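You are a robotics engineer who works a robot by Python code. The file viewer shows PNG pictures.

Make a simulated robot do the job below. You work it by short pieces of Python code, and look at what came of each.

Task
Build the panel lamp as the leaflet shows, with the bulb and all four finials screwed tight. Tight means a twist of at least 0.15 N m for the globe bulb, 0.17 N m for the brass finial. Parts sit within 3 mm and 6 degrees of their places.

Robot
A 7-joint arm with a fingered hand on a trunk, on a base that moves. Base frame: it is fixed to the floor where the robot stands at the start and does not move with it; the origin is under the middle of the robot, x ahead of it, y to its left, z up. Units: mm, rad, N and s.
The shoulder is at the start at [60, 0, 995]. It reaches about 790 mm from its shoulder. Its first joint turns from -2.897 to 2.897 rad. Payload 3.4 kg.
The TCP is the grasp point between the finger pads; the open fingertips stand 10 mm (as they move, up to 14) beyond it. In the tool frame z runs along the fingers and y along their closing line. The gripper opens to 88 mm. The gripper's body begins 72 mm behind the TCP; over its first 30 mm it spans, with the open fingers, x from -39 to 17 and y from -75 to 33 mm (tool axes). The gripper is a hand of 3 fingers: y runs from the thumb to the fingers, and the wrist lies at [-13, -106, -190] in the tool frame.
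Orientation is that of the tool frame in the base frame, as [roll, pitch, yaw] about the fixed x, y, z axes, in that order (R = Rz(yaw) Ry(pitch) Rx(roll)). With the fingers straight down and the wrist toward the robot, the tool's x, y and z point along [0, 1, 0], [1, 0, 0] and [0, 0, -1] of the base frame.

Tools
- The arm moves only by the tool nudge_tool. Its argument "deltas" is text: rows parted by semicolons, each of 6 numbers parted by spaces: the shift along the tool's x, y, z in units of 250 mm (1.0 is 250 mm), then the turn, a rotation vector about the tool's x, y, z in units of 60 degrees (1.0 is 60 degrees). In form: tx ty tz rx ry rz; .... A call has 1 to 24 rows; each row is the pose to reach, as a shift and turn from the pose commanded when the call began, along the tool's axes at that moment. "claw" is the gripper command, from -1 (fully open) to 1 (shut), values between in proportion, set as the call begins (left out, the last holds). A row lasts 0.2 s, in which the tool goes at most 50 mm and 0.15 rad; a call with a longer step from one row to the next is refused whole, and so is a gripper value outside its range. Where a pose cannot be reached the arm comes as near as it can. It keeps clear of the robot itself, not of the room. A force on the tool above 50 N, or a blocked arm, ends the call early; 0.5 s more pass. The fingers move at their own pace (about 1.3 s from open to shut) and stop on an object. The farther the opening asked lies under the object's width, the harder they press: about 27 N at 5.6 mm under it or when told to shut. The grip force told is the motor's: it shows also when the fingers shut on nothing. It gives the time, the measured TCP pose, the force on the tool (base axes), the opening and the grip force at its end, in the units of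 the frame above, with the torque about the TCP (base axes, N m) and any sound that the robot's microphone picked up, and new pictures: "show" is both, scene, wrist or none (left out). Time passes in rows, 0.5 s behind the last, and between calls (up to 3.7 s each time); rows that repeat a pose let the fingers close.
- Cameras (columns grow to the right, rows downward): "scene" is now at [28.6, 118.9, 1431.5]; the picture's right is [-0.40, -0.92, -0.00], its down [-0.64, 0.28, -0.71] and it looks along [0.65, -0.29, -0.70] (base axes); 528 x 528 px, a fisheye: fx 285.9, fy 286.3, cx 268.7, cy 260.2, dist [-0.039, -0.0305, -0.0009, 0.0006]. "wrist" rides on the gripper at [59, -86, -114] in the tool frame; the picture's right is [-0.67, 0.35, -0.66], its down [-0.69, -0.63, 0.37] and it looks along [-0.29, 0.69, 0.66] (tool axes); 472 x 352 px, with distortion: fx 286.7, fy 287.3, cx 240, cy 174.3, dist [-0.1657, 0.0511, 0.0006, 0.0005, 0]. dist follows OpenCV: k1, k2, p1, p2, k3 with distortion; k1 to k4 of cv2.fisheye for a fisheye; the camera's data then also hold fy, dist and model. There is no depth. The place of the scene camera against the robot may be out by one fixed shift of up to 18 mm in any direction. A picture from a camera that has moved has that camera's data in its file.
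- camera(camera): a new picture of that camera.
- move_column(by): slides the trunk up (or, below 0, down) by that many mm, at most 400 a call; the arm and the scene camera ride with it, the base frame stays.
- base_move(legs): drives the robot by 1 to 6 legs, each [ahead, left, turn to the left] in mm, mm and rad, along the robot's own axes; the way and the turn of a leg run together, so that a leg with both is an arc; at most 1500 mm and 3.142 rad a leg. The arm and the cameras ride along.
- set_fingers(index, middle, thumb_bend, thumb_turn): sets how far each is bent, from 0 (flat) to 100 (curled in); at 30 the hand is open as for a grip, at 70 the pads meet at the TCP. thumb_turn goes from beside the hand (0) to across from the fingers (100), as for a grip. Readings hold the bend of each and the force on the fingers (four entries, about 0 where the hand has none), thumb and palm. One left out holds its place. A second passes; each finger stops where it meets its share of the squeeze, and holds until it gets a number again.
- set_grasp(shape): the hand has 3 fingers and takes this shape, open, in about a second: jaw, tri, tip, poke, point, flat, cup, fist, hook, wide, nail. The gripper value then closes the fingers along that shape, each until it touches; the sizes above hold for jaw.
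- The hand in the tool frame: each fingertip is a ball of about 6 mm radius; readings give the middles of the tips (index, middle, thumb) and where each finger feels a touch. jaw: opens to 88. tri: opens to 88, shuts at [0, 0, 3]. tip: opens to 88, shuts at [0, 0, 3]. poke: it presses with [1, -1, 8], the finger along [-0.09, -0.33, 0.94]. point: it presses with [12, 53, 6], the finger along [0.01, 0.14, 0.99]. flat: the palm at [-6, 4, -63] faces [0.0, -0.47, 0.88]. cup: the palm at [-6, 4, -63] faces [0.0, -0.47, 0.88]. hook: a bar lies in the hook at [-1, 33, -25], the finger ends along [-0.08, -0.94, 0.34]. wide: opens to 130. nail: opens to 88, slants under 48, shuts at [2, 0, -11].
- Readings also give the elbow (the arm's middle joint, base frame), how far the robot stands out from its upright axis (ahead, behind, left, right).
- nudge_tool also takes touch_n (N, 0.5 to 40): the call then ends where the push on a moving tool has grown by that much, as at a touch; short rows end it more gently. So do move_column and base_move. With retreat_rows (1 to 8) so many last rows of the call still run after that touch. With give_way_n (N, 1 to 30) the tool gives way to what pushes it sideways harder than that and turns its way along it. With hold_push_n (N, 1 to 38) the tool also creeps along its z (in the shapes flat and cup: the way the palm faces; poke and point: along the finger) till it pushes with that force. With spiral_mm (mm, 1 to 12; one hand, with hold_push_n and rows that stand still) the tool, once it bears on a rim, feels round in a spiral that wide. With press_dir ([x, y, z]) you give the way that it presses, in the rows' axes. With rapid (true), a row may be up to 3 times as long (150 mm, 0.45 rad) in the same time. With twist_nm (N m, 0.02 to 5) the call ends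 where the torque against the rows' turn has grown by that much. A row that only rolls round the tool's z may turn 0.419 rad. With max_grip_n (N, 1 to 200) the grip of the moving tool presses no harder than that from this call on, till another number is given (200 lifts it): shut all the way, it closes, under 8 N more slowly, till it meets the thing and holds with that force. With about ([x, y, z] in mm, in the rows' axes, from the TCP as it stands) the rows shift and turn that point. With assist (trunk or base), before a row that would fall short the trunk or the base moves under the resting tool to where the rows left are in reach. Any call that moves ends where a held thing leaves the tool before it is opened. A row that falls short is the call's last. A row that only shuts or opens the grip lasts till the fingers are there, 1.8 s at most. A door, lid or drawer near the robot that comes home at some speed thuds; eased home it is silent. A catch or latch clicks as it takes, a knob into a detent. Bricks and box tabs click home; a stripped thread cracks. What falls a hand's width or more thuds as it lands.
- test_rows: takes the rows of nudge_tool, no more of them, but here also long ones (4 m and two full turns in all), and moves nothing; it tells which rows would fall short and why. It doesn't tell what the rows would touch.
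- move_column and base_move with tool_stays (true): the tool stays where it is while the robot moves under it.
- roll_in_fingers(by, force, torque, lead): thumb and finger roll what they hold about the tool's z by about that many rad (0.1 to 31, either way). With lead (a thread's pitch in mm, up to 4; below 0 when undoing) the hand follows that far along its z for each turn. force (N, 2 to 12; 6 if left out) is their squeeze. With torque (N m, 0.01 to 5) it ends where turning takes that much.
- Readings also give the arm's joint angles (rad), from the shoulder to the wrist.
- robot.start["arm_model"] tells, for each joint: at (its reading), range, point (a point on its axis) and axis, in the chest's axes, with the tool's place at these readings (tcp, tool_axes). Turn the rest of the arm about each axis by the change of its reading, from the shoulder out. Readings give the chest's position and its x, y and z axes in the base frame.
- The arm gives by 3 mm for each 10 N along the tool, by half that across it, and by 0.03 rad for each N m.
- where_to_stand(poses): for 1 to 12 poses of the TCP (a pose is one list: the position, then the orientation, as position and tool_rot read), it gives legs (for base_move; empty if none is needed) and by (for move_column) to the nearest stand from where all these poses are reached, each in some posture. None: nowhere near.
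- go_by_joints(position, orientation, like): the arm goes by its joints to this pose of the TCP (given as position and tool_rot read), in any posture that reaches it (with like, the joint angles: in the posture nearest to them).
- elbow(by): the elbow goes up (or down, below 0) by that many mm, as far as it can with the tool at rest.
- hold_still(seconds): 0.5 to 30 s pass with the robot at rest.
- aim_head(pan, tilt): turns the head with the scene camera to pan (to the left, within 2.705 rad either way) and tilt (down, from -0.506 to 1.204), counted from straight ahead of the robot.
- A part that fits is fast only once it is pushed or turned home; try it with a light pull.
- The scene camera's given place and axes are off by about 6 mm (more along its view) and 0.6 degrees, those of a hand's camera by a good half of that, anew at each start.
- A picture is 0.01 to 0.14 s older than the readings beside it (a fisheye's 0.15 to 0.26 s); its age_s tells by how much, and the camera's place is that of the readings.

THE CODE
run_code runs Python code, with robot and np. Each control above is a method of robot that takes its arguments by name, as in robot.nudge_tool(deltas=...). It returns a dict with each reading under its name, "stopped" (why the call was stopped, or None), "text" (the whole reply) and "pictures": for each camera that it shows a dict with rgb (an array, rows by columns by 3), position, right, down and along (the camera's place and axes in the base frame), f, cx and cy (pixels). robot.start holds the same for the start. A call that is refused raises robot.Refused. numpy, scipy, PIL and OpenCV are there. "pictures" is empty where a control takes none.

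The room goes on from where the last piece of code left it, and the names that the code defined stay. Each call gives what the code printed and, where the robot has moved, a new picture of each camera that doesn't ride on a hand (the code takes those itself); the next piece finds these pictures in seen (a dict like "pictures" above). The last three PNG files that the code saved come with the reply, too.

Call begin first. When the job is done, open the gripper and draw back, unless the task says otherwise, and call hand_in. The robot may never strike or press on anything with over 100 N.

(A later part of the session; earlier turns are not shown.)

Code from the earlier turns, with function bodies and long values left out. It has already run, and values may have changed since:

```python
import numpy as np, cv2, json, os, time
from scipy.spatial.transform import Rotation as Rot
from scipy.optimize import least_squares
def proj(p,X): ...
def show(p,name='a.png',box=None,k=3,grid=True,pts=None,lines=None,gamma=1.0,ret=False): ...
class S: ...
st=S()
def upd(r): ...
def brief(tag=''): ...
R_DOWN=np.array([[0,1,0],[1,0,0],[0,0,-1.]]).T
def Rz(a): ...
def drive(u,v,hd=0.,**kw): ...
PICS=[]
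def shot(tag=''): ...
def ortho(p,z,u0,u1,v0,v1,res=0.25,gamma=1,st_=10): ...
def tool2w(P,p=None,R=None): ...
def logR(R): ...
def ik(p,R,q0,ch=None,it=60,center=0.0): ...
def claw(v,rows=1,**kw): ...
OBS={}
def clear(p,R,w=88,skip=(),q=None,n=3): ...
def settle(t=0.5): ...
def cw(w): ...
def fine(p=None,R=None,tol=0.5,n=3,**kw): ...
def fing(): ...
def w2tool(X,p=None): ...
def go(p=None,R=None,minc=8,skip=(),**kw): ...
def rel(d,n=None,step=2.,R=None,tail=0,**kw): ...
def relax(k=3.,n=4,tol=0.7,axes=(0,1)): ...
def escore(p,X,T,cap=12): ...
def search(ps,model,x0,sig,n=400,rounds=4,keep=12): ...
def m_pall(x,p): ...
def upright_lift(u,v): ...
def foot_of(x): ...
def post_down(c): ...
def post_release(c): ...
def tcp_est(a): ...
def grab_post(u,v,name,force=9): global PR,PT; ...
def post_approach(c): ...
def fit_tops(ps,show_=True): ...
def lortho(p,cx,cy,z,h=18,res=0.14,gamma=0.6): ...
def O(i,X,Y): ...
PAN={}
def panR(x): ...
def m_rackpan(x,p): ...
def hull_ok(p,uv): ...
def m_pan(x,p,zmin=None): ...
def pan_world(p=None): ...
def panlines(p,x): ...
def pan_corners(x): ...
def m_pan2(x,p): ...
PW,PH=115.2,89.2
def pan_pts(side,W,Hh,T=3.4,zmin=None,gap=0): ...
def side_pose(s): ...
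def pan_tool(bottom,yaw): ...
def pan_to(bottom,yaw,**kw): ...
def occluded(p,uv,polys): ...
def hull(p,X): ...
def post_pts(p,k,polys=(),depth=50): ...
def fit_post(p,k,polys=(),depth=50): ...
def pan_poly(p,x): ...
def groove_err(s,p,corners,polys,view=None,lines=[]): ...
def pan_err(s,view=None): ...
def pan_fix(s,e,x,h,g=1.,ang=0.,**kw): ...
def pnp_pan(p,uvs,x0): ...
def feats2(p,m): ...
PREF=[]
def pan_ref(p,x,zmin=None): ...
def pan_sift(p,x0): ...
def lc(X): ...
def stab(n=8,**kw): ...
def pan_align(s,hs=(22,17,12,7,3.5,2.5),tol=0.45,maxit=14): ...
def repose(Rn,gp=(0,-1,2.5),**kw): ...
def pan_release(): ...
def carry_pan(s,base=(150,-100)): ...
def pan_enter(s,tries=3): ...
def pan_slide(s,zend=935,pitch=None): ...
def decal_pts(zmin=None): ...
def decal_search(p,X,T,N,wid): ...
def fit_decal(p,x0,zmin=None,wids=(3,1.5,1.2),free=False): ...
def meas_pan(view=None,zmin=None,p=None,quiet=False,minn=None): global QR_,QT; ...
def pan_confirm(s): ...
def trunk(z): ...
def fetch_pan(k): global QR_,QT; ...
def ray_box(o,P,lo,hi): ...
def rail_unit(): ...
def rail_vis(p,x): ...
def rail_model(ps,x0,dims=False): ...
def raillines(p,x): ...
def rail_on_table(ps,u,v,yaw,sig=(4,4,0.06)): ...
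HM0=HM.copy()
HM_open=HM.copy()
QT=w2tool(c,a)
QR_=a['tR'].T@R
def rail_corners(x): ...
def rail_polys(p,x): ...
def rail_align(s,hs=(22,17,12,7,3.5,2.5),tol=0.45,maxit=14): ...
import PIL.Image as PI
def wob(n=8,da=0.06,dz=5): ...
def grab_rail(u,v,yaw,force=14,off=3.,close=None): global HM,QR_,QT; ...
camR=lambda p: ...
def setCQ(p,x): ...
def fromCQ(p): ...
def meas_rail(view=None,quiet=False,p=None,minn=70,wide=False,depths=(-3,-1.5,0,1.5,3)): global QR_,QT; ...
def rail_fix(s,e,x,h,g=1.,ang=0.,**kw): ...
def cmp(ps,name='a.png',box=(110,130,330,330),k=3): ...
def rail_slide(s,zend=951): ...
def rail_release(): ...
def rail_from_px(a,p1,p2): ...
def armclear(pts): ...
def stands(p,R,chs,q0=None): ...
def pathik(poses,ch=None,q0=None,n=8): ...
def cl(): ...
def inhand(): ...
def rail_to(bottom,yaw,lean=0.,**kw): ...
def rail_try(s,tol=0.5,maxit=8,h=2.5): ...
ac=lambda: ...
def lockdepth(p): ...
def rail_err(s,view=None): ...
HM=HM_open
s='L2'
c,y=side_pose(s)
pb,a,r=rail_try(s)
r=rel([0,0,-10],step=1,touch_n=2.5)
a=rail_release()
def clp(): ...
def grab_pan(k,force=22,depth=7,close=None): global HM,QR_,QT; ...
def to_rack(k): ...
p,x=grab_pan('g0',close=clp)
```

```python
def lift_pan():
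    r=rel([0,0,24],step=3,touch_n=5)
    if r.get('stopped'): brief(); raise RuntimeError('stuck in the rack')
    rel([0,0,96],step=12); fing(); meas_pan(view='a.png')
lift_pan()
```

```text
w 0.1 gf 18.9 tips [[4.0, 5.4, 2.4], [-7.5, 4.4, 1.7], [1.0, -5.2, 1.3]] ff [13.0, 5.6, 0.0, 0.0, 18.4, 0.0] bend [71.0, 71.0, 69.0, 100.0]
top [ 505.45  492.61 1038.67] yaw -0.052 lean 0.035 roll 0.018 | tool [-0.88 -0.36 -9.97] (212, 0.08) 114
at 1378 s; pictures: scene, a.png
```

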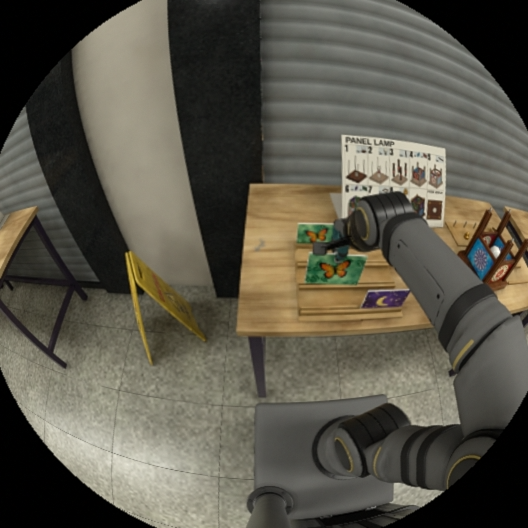

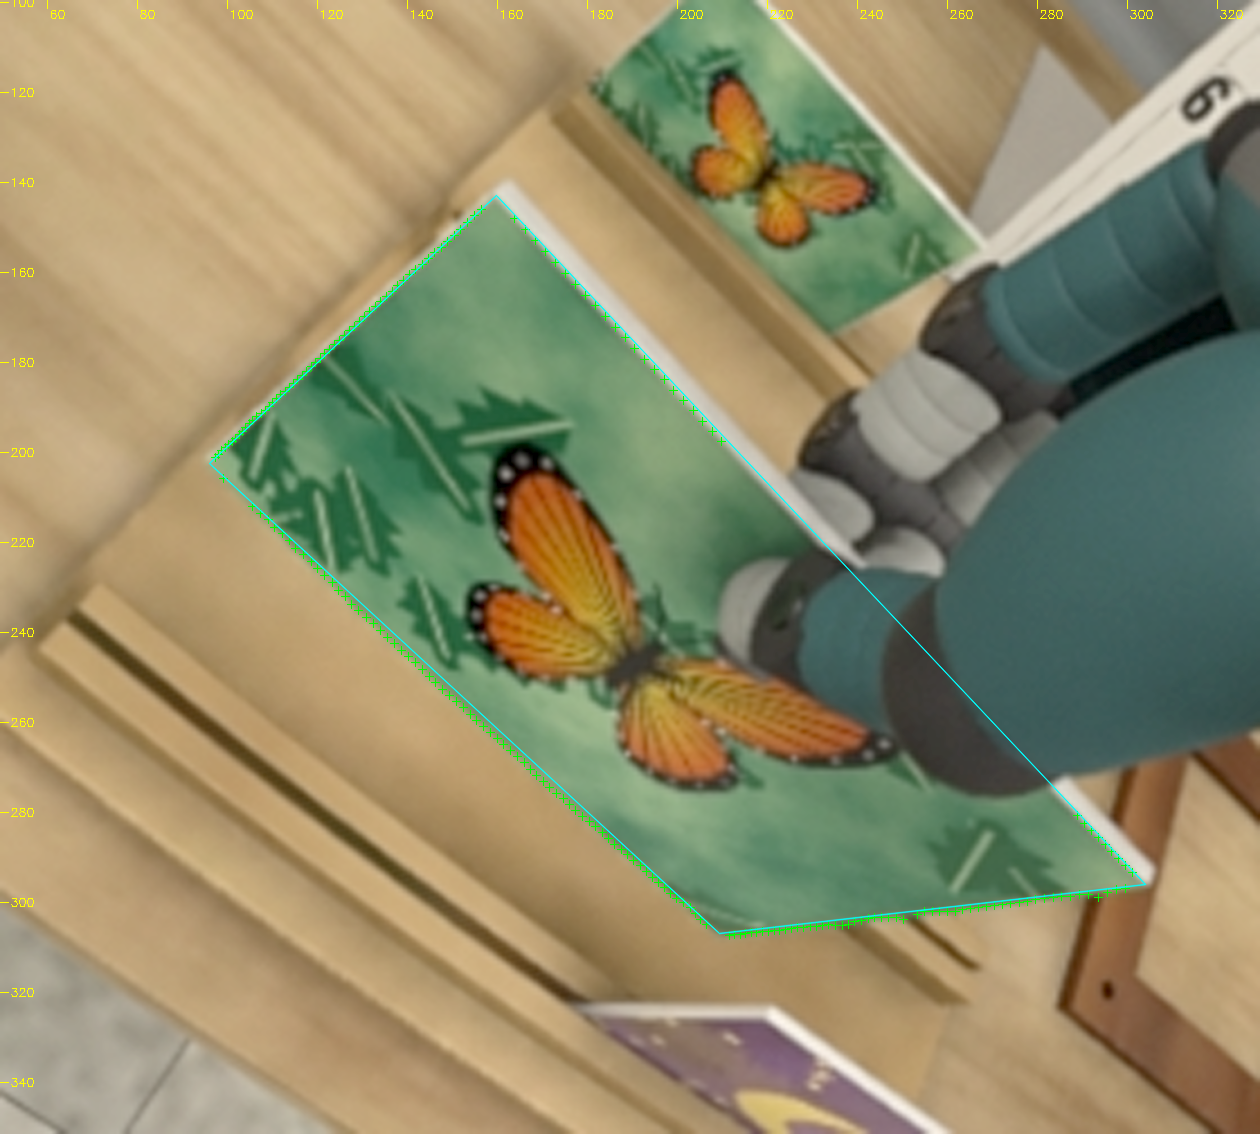

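```python
s='B'; carry_pan(s); fing()
ok=pan_enter(s); print('entered',ok)
if ok: print('confirm',pan_confirm(s))
```

```text
top [ 598.81  473.13 1178.95] yaw -0.019 lean 0.013 roll -0.006 | tool [-0.86  0.33 -9.22] (208, 0.09) 203
base [ 144.26 -100.31    0.  ] None
top [ 688.88 -109.31 1182.64] yaw 0.114 lean -0.002 roll 0.002 | tool [-0.73 -0.25 -9.75] (208, 0.07) 481
[-0.21  0.17 -0.39  1.25  0.28  1.07 -0.37]
w 0.1 gf 18.6 tips [[4.0, 5.4, 2.4], [-7.5, 4.4, 1.7], [2.1, -5.1, 1.1]] ff [12.9, 5.4, 0.0, 0.0, 18.5, 0.1] bend [71.0, 71.0, 69.0, 100.0]
top [ 688.54 -110.67 1162.13] yaw 0.102 lean -0.002 roll -0.003 | tool [-1.12  1.04 -9.67] (201, 0.11) 676
  normal 0.46 -0.45 along -0.49 height 28.3 28.6 [(123, 0.2), array([ 0.1, -0.5]), (127, 0.24), array([-0.1, -0.1])]
top [ 688.53 -110.59 1156.14] yaw 0.110 lean 0.009 roll -0.002 | tool [-1.43  0.51 -9.7 ] (194, 0.1) 780
  normal -1.76 -1.72 along -0.22 height 22.3 22.6 [(117, 0.19), array([ 0.9, -0.3]), (116, 0.2), array([ 0.7, -0.4])]
top [ 689.58 -111.04 1150.58] yaw 0.110 lean 0.010 roll -0.002 | tool [-0.85 -0.27 -8.28] (197, 0.09) 791
  normal -0.39 -0.38 along -0.28 height 16.8 17.0 [(115, 0.17), array([ 0.5, -1. ]), (120, 0.18), array([ 0.4, -0.8])]
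top [ 690.43 -110.1  1143.96] yaw 0.110 lean 0.011 roll -0.002 | tool [-1.1   0.47 -9.53] (185, 0.11) 779
  normal 0.44 0.35 along -0.38 height 10.2 10.4 [(109, 0.22), array([ 0.5, -0. ]), (108, 0.2), array([0.3, 0.3])]
top [ 689.33 -109.78 1140.78] yaw 0.109 lean 0.010 roll -0.003 | tool [ -1.15   0.21 -10.06] (191, 0.12) 812
  normal -0.46 -0.88 along 0.27 height 6.9 7.2 [(105, 0.15), array([0.5, 0. ]), (104, 0.22), array([ 0.7, -0.3])]
top [ 690.   -110.48 1136.21] yaw 0.109 lean 0.011 roll -0.003 | tool [-0.13  1.02 -8.58] (196, 0.1) 802
  normal 1.39 1.13 along -0.86 height 2.4 2.7 [(107, 0.16), array([-0.9, -0.3]), (102, 0.21), array([-0.9,  0.4])]
top [ 689.88 -109.52 1136.43] yaw 0.109 lean 0.010 roll -0.002 | tool [-0.76 -0.09 -9.53] (194, 0.12) 849
  normal 0.03 -0.20 along -0.21 height 2.6 2.8 [(100, 0.15), array([0.5, 0.4]), (97, 0.24), array([0.5, 0.8])]
 p [ 690.3 -108.1 1120.5] z [ 0.04 -0.02 -1.  ] y [0.98 0.19 0.04] F [ 0.1 -1.  -0.5] M [0.04 0.01 0.03] w 0.1 gf 18.4 stop None
top [ 690.24 -108.79 1130.14] yaw 0.114 lean 0.010 roll -0.004 | tool [-0.9   0.16 -9.62] (203, 0.1) 730
  normal -0.23 -0.32 along 0.80 height -3.8 -3.3 [(97, 0.18), array([1. , 0.3]), (102, 0.23), array([1.5, 0. ])]
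entered True
top [ 690.07 -109.76 1123.41] yaw 0.114 lean 0.008 roll -0.005 | tool [-0.99  0.26 -8.98] (198, 0.09) 685
  normal 0.10 -0.05 along 0.15 height -10.6 -10.0 [(99, 0.17), array([ 0.6, -0.4]), (86, 0.26), array([ 1.2, -0.1])]
confirm True
at 1394 s; pictures: scene, a.png, b.png
```

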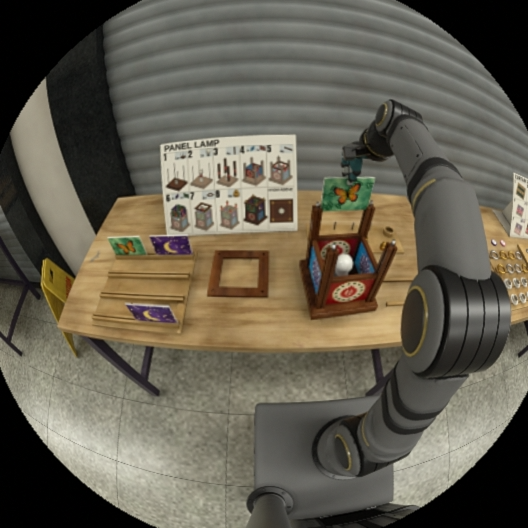

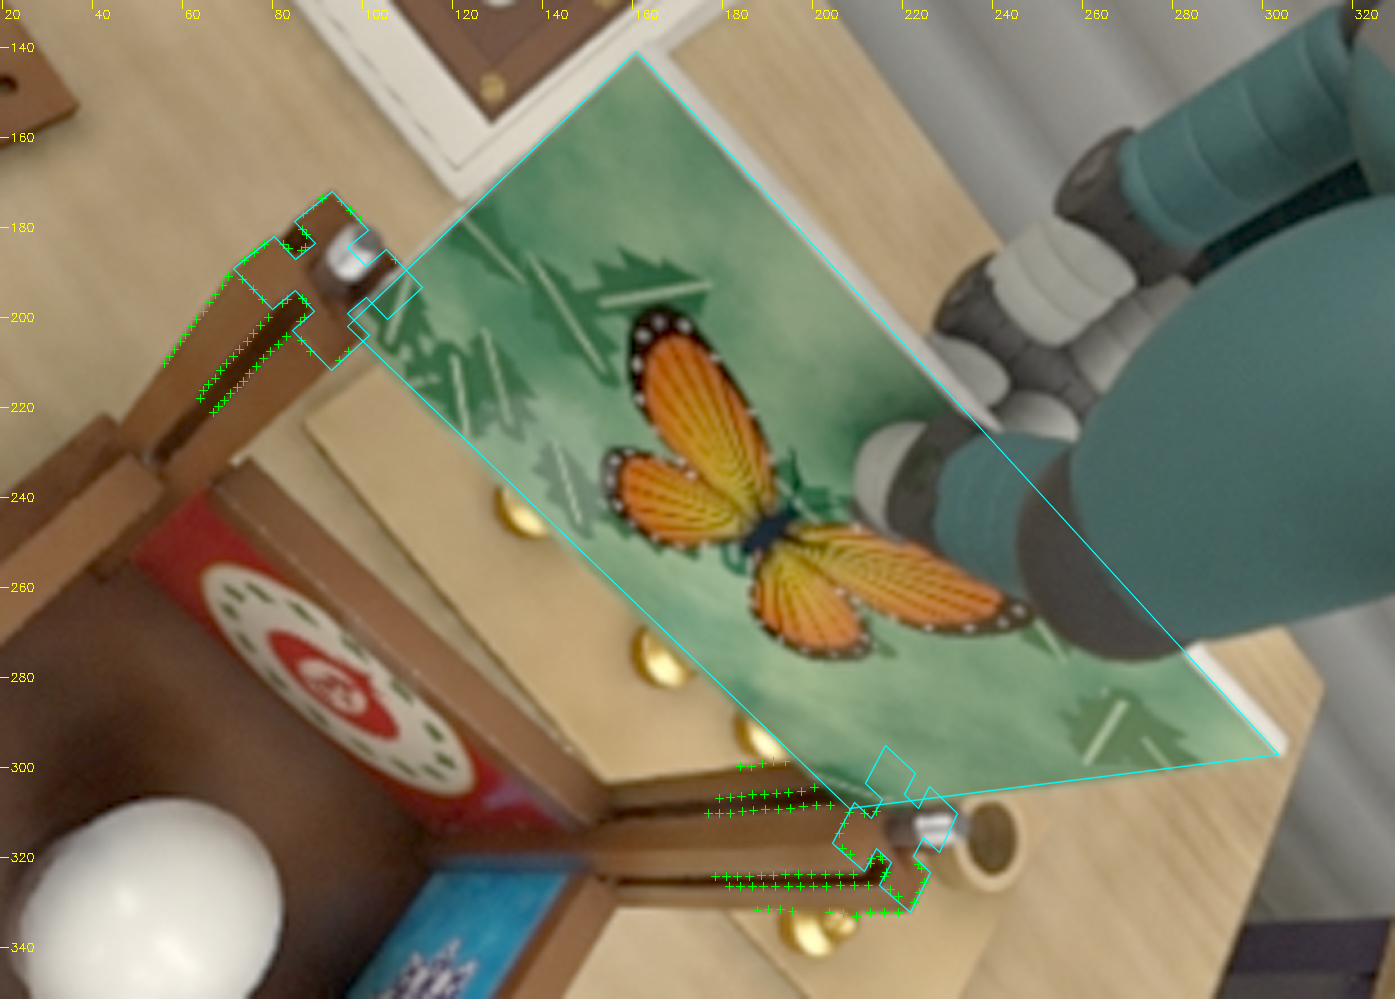

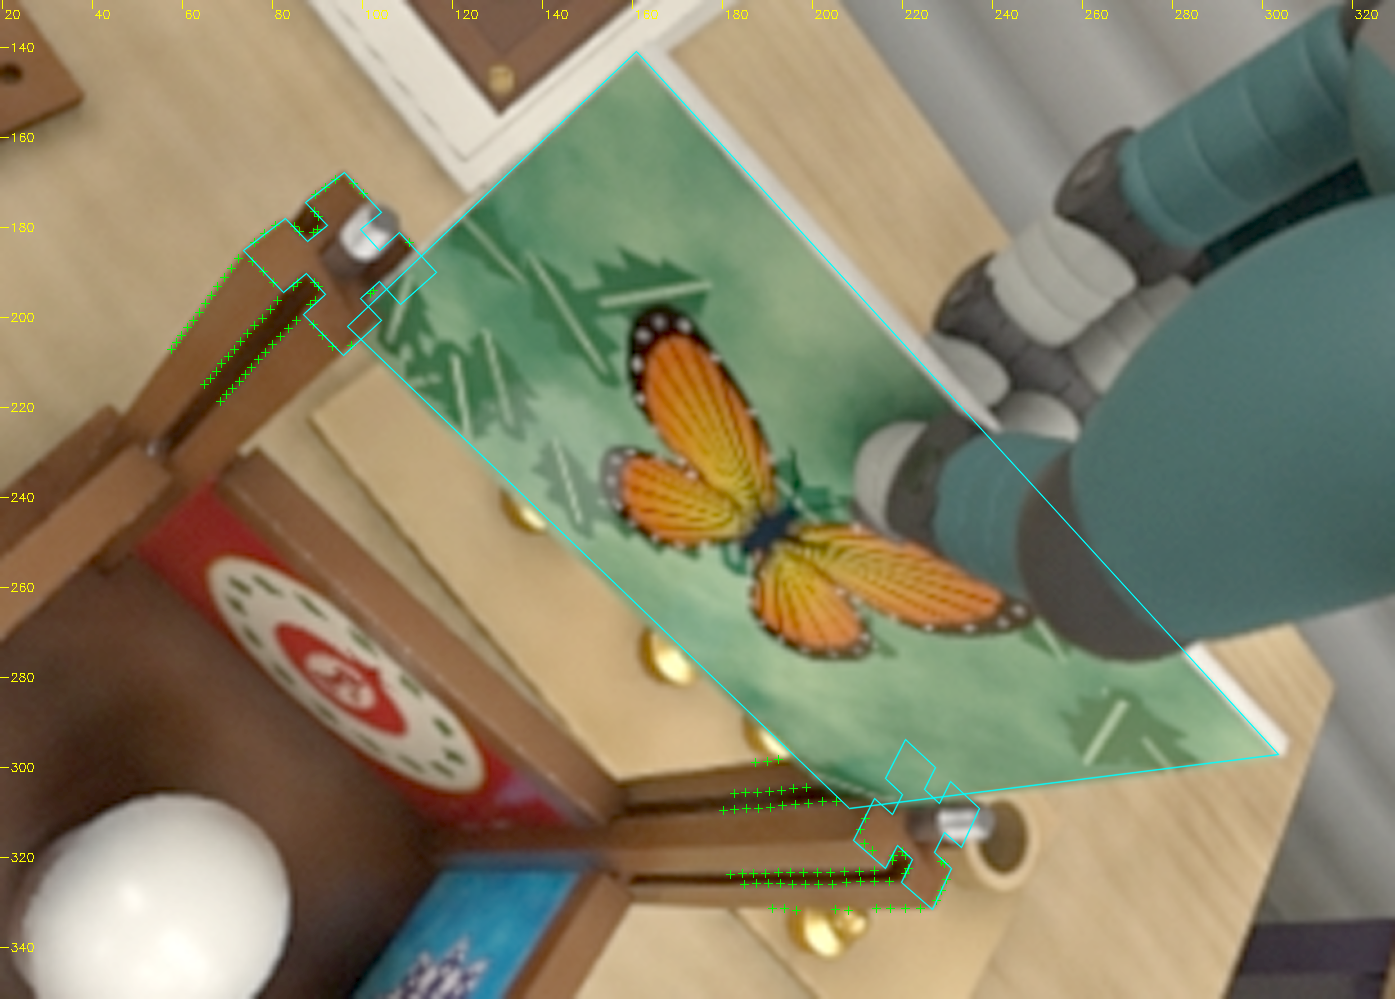

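```python
def up_slide(s):
    zend=1042+QT[2]; c,y=side_pose(s)
    r=rel([0,0,-26],step=2,touch_n=4); brief(); relax(k=2.5,tol=0.9)
    r=rel([0,0,zend+12-st.p[2]],step=3,touch_n=4); brief(); relax(k=2.5,tol=0.9)
    r=rel([0,0,zend-6-st.p[2]],step=1,touch_n=3); brief(); fing(); print('expected',zend)
    a=shot(); Rs=Rz(y); z0=952
    show(a,'a.png',k=2,gamma=0.7,lines=[proj(a,[c+Rs@[-1.5,w,z] for w,z in ((55,z0),(0,z0),(-55,z0),(-55,z0+90),(0,z0+90),(55,z0+90),(55,z0))])])
    return abs(st.p[2]-zend)<2.5 and bool(r.get('stopped'))
def up_release():
    upd(robot.set_fingers(index=62,middle=62,thumb_bend=62)); fing(); r=rel([0,0,25],step=5,touch_n=4)
    if r.get('stopped'): brief(); raise RuntimeError('snag')
    go([st.p[0],st.p[1],1130],minc=4,quiet=True); upd(robot.set_grasp(shape='jaw')); claw(cw(24),rows=5)
print(up_slide(s))
```

```text
p [ 688.2 -109.9 1089. ] z [ 0.04 -0.01 -1.  ] y [0.98 0.19 0.04] F [ 0.4 -0.6  0.1] M [-0.   -0.04 -0.01] w 0.1 gf 18.8 stop None
relaxed [ 0.    0.1  -0.15] [ 689.27 -108.51 1087.8 ]
 p [ 690.6 -109.3 1045.6] z [ 0.04 -0.01 -1.  ] y [0.98 0.19 0.04] F [-0.8 -0.3  0.9] M [0.04 0.01 0.03] w 0.1 gf 18.3 stop None
relaxed [-0.26 -0.17 -0.52] [ 690.6  -109.37 1045.4 ]
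 p [ 689.1 -110.1 1034.7] z [ 0.04 -0.01 -1.  ] y [0.98 0.19 0.04] F [0.5 0.3 0.1] M [ 0.   -0.01 -0.01] w 0.1 gf 19.6 stop stopped in row 15: the force on the tool changed by as much as was asked; the commanded pose now lies on the row's line, as far along as the tool got
w 0.1 gf 19.6 tips [[4.0, 5.4, 2.4], [-7.5, 4.4, 1.7], [2.1, -5.1, 1.1]] ff [13.3, 5.8, 0.0, 0.0, 19.0, 0.1] bend [71.0, 71.0, 69.0, 100.0]
expected 1033.0152237801979
True
at 1405 s; pictures: scene, a.png
```

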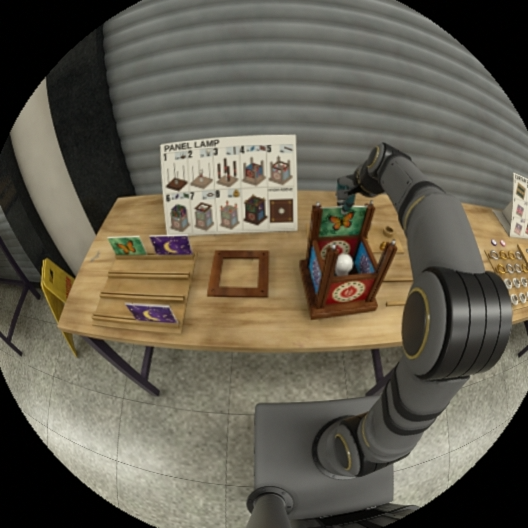

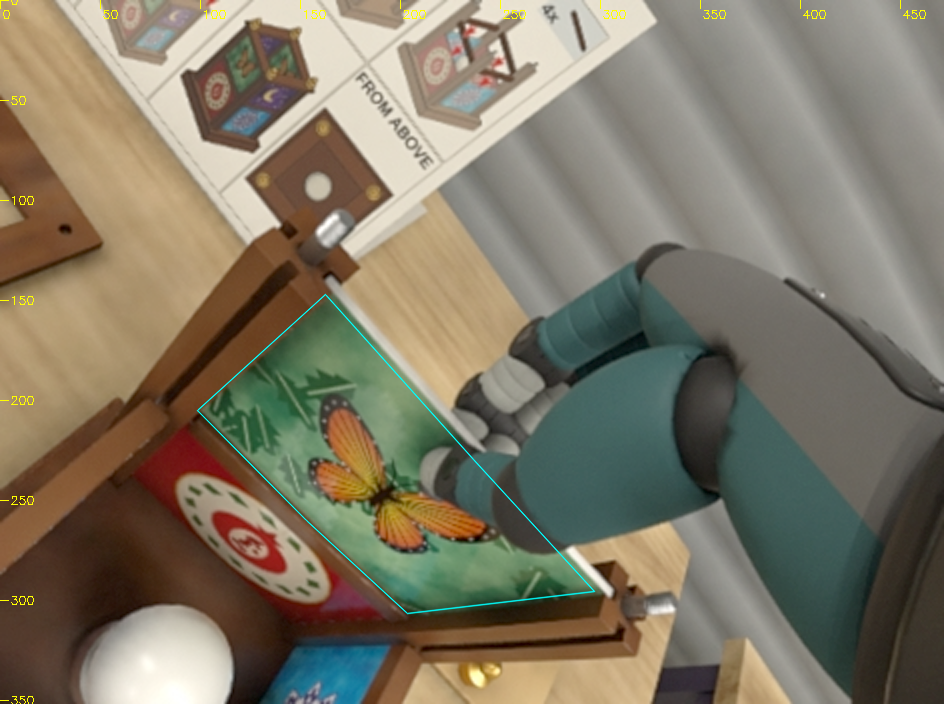

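```python
up_release()
to_rack('p0'); p,x=grab_pan('p0',close=clp); lift_pan()
```

```text
w 16.0 gf 0.0 tips [[5.1, 14.7, 3.4], [-8.4, 14.5, 2.7], [-1.7, -16.0, 1.3]] ff [0.0, 0.0, 0.0, 0.0, 0.0, 0.1] bend [62.0, 62.0, 61.0, 100.0]
base [ 98.24 311.26   0.01] None
rack fit [503.07 341.64 918.31   0.     0.     0.  ] (108, 0.07)
w 0.1 gf 14.2 tips [[6.3, 2.1, 1.2], [-9.5, 2.4, 1.0], [1.1, -7.3, 3.1]] ff [9.8, 4.2, 0.0, 0.0, 14.3, 0.0] bend [72.0, 72.0, 70.0, 100.0]
 p [503.9 342.5 912. ] z [ 0. -0. -1.] y [ 1. -0.  0.] F [-0.6  0.8  0.6] M [0.03 0.03 0.05] w 0.1 gf 14.2 stop None
top [502.37 342.59 918.29] yaw -0.001 lean -0.011 roll 0.001 | tool [ 0.08 -1.56 -6.29] (100, 0.05) 0
w 0.1 gf 13.7 tips [[5.1, 0.0, 1.1], [-9.0, 1.7, -0.2], [0.3, -8.0, 4.2]] ff [9.9, 3.6, 0.0, 0.1, 13.8, 0.0] bend [73.0, 72.0, 70.0, 100.0]
Traceback (most recent call last):
  File "code161", line 2, in <module>
    to_rack('p0'); p,x=grab_pan('p0',close=clp); lift_pan()
                                                 ~~~~~~~~^^
  File "code158", line 5, in lift_pan
    rel([0,0,96],step=12); fing(); meas_pan(view='a.png')
                                   ~~~~~~~~^^^^^^^^^^^^^^
  File "code98", line 12, in meas_pan
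    if not good: raise RuntimeError('panel fit lost %s'%(info,))
                 ^^^^^^^^^^^^^^^^^^^^^^^^^^^^^^^^^^^^^^^^^^^^^^^
RuntimeError: panel fit lost (106, 0.05)
at 1429 s; pictures: scene, a.png
```

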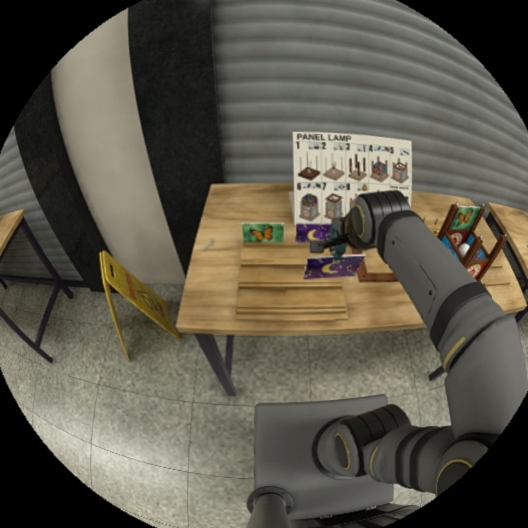

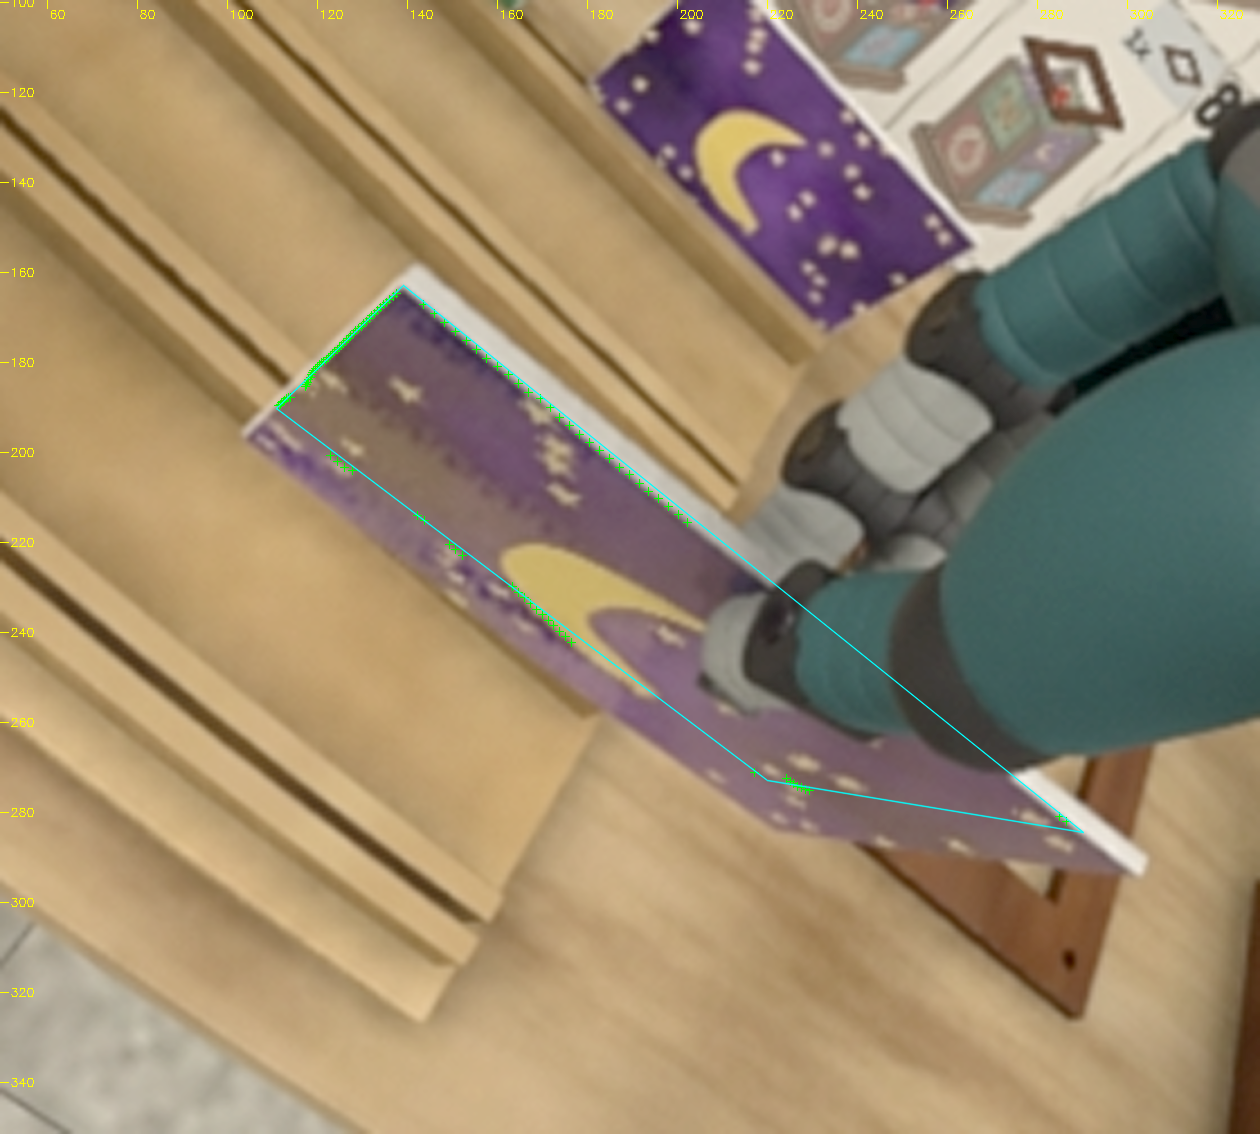

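```python
def refit_pan(sig=[3,2,2,0.08,0.15,0.04],x0=None,view='a.png'):
    global QT,QR_
    p=shot('pan held'); x0=pan_world(p) if x0 is None else x0; best=[]
    for i in range(4):
        y,sc=search([p],lambda x,p:m_pan(x,p),x0,sig,n=1500); x,info,u=fit_decal(p,y); best.append((info[0]-200*info[1],x,info,u))
    _,x,info,u=max(best,key=lambda b:b[0]); c,R=panR(x); QT=w2tool(c,p); QR_=p['tR'].T@R; print(x,info,QT)
    show(p,view,box=(50,100,330,352),k=3.5,gamma=0.7,pts=u,lines=panlines(p,x)); return p,x,info
x0=pan_world(); x0[4]=-0.3; x0[0]-=3; p,x,info=refit_pan(x0=x0,view='b.png'); fing()
upd(robot.set_fingers(thumb_bend=76)); fing(); settle(); fing()
x0=pan_world(); x0[4]*=0.6; p,x,info=refit_pan(x0=x0)
```

```text
[ 499.19  339.78 1036.48    0.07   -0.6    -0.1 ] (90, 0.0) [-3.57 -4.17 -4.78]
w 0.1 gf 13.7 tips [[5.1, 0.0, 1.1], [-9.0, 1.7, -0.2], [0.3, -8.0, 4.2]] ff [9.9, 3.6, 0.0, 0.1, 13.8, 0.0] bend [73.0, 72.0, 70.0, 100.0]
w 0.1 gf 10.2 tips [[3.4, 8.5, 3.0], [-9.4, 8.3, 4.7], [2.3, -0.1, -3.9]] ff [7.3, 3.3, 0.0, 0.1, 10.1, 0.0] bend [68.0, 67.0, 65.0, 100.0]
w 0.1 gf 10.5 tips [[3.4, 8.5, 3.0], [-9.4, 8.3, 4.7], [2.1, 0.2, -7.2]] ff [7.0, 3.6, 0.1, 0.1, 10.5, 0.1] bend [68.0, 67.0, 63.0, 100.0]
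[ 505.13  341.05 1038.      0.03   -0.73   -0.03] (98, 0.03) [-1.92  1.42 -6.39]
at 1431 s; pictures: scene, b.png, a.png
```

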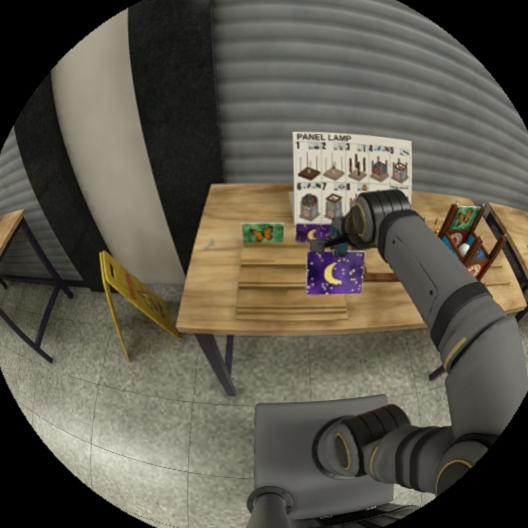

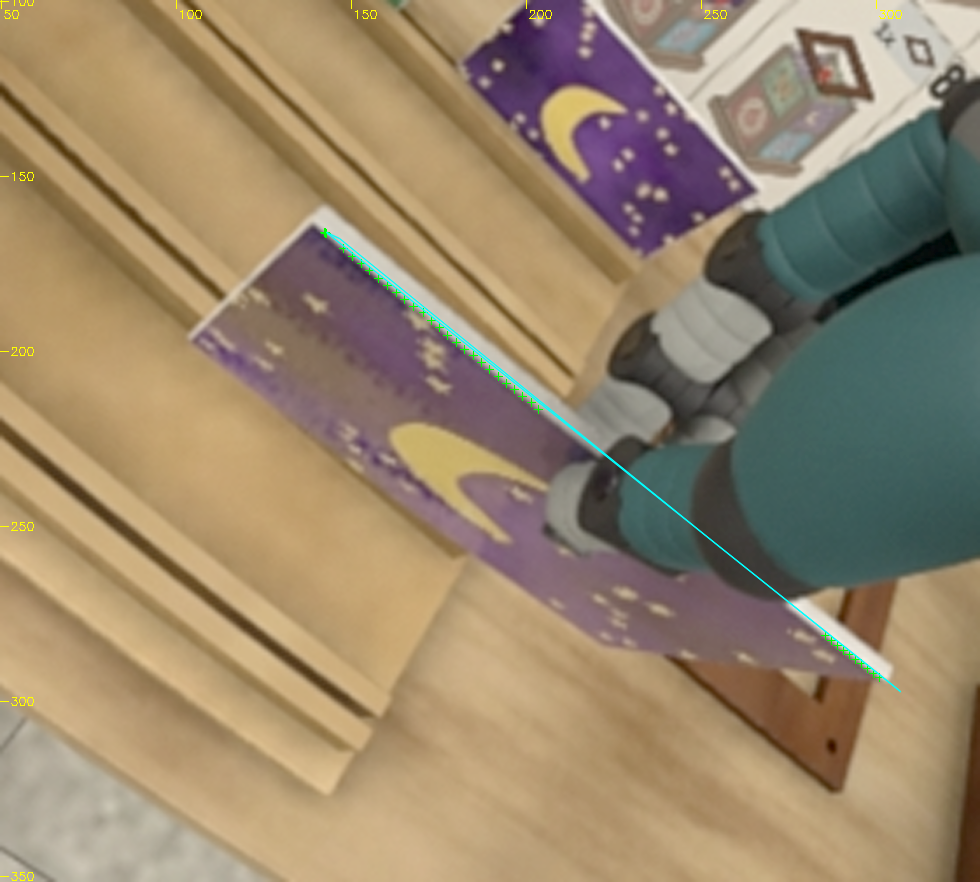

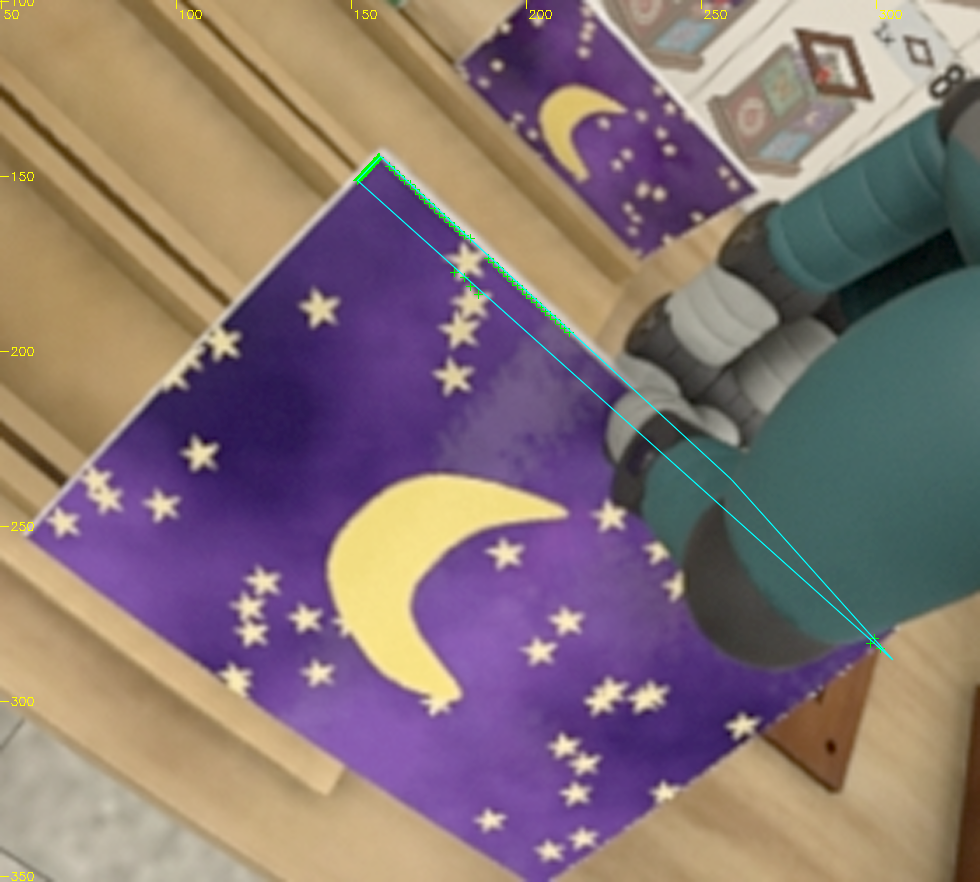

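```python
pb=PICS[-1]; a=shot('pan held'); r=robot.camera(camera='wrist'); upd(r); fing(); print(r['text'][:700]); cmp([pb,a],box=(50,120,330,352),k=2.5)
```

```text
Traceback (most recent call last):
  File "code163", line 1, in <module>
    pb=PICS[-1]; a=shot('pan held'); r=robot.camera(camera='wrist'); upd(r); fing(); print(r['text'][:700]); cmp([pb,a],box=(50,120,330,352),k=2.5)
                                                                             ~~~~^^
  File "code27", line 12, in fing
    r=st.r; print('w',st.w,'gf',r.get('gripper_force'),'tips',r['fingertips'],'ff',r['finger forces'],'bend',r['bend'])
                                                              ~^^^^^^^^^^^^^^
KeyError: 'fingertips'
at 1431 s; pictures: none, as the robot has not moved
```

```python
print(st.p,st.w, r['text'][:300]); cmp([pb,a],box=(50,120,330,352),k=2.5)
```

```text
[ 503.74  342.96 1031.6 ] 0.1 taken
at 1431 s; pictures: a.png
```

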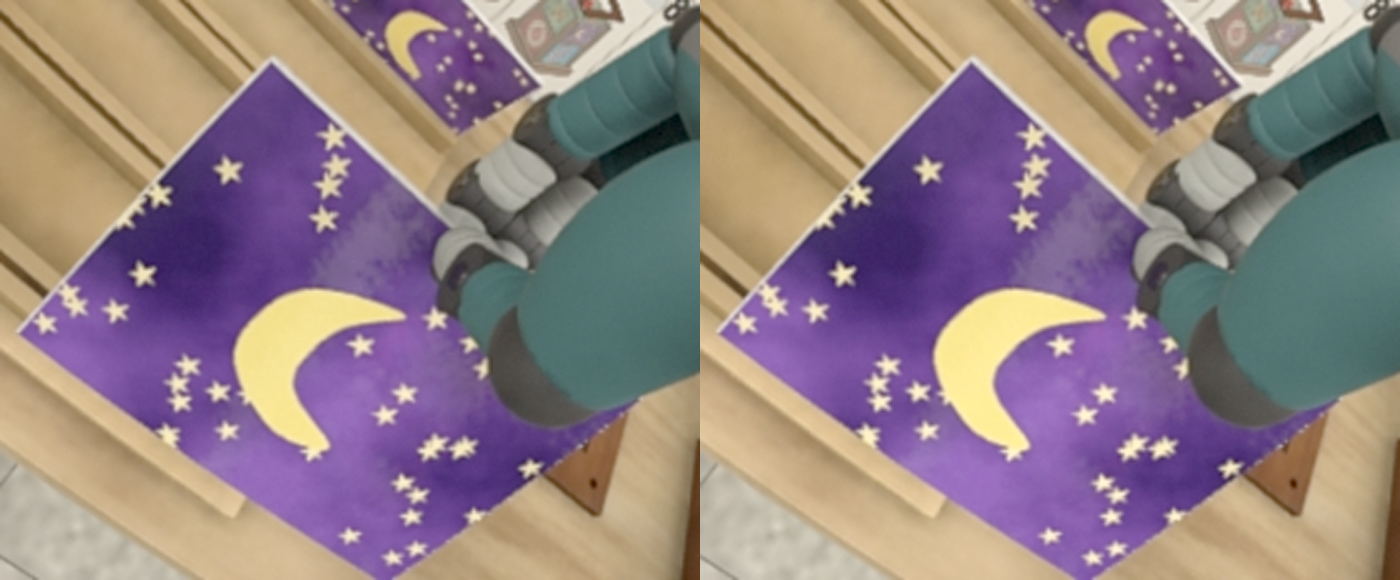

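```python
def pan_from_corners(p,uv,x0):
    X=np.array([(-1.7,PW/2,0),(-1.7,PW/2,-PH),(-1.7,-PW/2,-PH),(-1.7,-PW/2,0)])
    def f(x):
        c,R=panR(x); return (proj(p,X@R.T+c)-np.array(uv)).ravel()
    x=least_squares(f,x0,x_scale=[1,1,1,.01,.01,.01]).x; return fit_decal(p,x)
x,info,u=pan_from_corners(a,[(158,144),(57,253),(207,353),(305,279)],np.r_[505,341,1038,0,0.7,0]); print(x,info,w2tool(x[:3],a))
c,R=panR(x); QT=w2tool(c,a); QR_=a['tR'].T@R; PREF.clear()
upd(robot.hold_still(seconds=0.5)); fing(); print([l for l in st.r['text'].split('\n') if l.startswith('touch')])
p,x2=meas_pan(view='a.png',minn=100)
c,R=panR(x2)
for t in st.r['fingertips']: print('tip in panel frame',R.T@(tool2w(np.array(t))-c))
```

```text
[ 510.39  341.14 1036.76    0.02    0.57   -0.01] (184, 0.07) [-1.83  6.67 -5.12]
w 0.1 gf 10.7 tips [[3.4, 8.5, 3.0], [-9.4, 8.3, 4.7], [2.1, 0.2, -7.2]] ff [7.0, 3.5, 0.0, 0.0, 10.3, 0.1] bend [68.0, 67.0, 63.0, 100.0]
['touch: [[5.3, 6.5, -0.9], [-9.6, 5.2, 1.9], [-0.6, 3.7, -2.1]]']
top [ 510.47  341.13 1036.78] yaw 0.018 lean 0.574 roll -0.009 | tool [-1.83  6.75 -5.14] (183, 0.08) 0
Traceback (most recent call last):
  File "code165", line 11, in <module>
    for t in st.r['fingertips']: print('tip in panel frame',R.T@(tool2w(np.array(t))-c))
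                                                            ~~~^^~~~~~~~~~~~~~~~~~~~~~~
ValueError: matmul: Input operand 1 has a mismatch in its core dimension 0, with gufunc signature (n?,k),(k,m?)->(n?,m?) (size 1 is different from 3)
at 1431 s; pictures: scene, a.png
```

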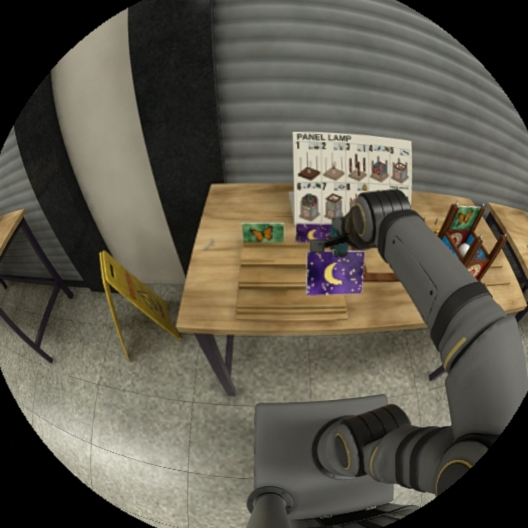

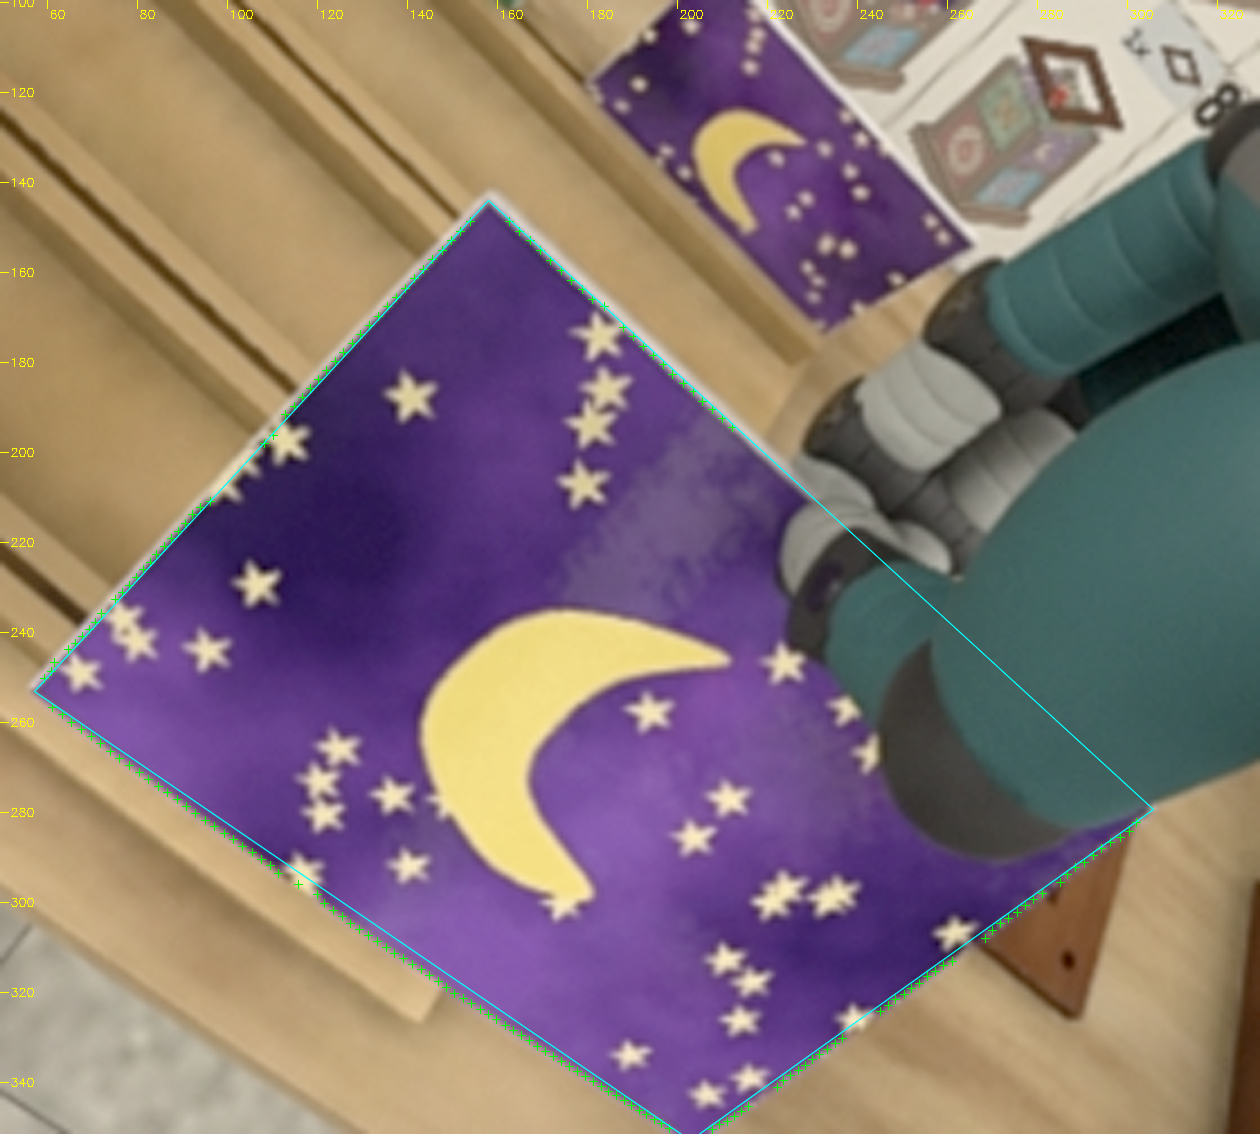

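```python
rk=[q for q in PICS if q['tag']=='rack'][-1]
ims=[]
for q in (rk,p):
    for z in (838,845):
        ims.append(ortho(q,z,555,675,330,450,res=0.25,gamma=0.8))
PI.fromarray(np.concatenate([np.concatenate(ims[:2],1),np.concatenate(ims[2:],1)],0)).save('a.png')
for u_ in (577.5,652.6):
    Pp,Rp=pan_tool([u_,341,870],0); print(u_,Pp,Rp[:,2],clear(Pp-[0,0,42],Rp,14))
    q=st.q; w=logR(Rp@st.R.T)
    for t in np.linspace(0,1,6)[1:]:
        q,e,pts=ik(st.p+(Pp-st.p)*t,Rot.from_rotvec(w*t).as_matrix()@st.R,q); print('  ',q,round(e,3),pts[3],pts[5],armclear(pts))
    q,e,pts=ik(Pp-[0,0,42],Rp,q); print('  ',q,round(e,3),pts[3],pts[5],armclear(pts))
```

```text
577.5 [574.69 343.01 951.24] [ 0.55  0.01 -0.84] [(122, 'p3', 4), (147, 'g3', 3), (255, 'leafL', 3)]
   [-0.15 -0.42 -0.06  2.3  -0.19  0.5   0.23] 0.0 [  85.85  298.04 1254.6 ] [ 390.07  330.72 1191.28] (388, 'p3')
   [-0.08 -0.4  -0.01  2.39 -0.26  0.28  0.31] 0.0 [  88.79  305.51 1255.74] [ 384.94  330.82 1159.38] (373, 'p3')
   [ 0.14 -0.36  0.18  2.48 -0.33  0.03  0.43] 0.0 [  98.89  325.8  1258.03] [ 381.74  331.04 1125.37] (357, 'p3')
   [ 0.55 -0.33  0.58  2.54 -0.25 -0.24  0.43] 0.0 [ 119.06  357.61 1258.25] [ 380.71  331.37 1089.5 ] (340, 'p3')
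   [ 0.84 -0.24  0.89  2.56 -0.02 -0.51  0.23] 0.045 [ 151.09  359.75 1260.78] [ 386.57  333.01 1057.16] (322, 'p3')
   [ 0.99  0.04  1.07  2.56  0.16 -0.71 -0.1 ] 0.087 [ 198.33  307.04 1262.14] [ 392.52  332.49 1018.68] (303, 'p3')
652.6 [649.79 343.01 951.24] [ 0.55  0.01 -0.84] [(47, 'p3', 4), (92, 'g3', 3), (190, 'leafL', 3)]
   [-0.15 -0.35 -0.07  2.25 -0.19  0.49  0.22] 0.0 [ 101.55  300.   1258.7 ] [ 405.1   330.72 1191.28] (377, 'p3')
   [-0.08 -0.28 -0.02  2.29 -0.26  0.25  0.31] 0.0 [ 120.93  307.79 1262.5 ] [ 414.98  330.82 1159.38] (349, 'p3')
   [ 0.33 -0.18  0.37  2.31 -0.39  0.01  0.48] 0.0 [ 147.01  328.89 1264.45] [ 426.79  331.03 1125.37] (319, 'p3')
   [ 1.15 -0.11  1.18  2.31 -0.02 -0.24  0.15] 0.0 [ 180.95  339.4  1262.85] [ 440.8   331.39 1089.51] (288, 'p3')
   [ 1.07  0.27  1.18  2.28  0.38 -0.54 -0.52] 0.0 [ 227.44  255.3  1249.55] [ 457.18  331.84 1052.08] (255, 'p3')
   [ 0.96  0.47  1.07  2.3   0.33 -0.71 -0.6 ] 0.0 [ 260.89  222.18 1227.06] [ 457.18  331.84 1010.09] (239, 'p3')
at 1431 s; pictures: a.png
```

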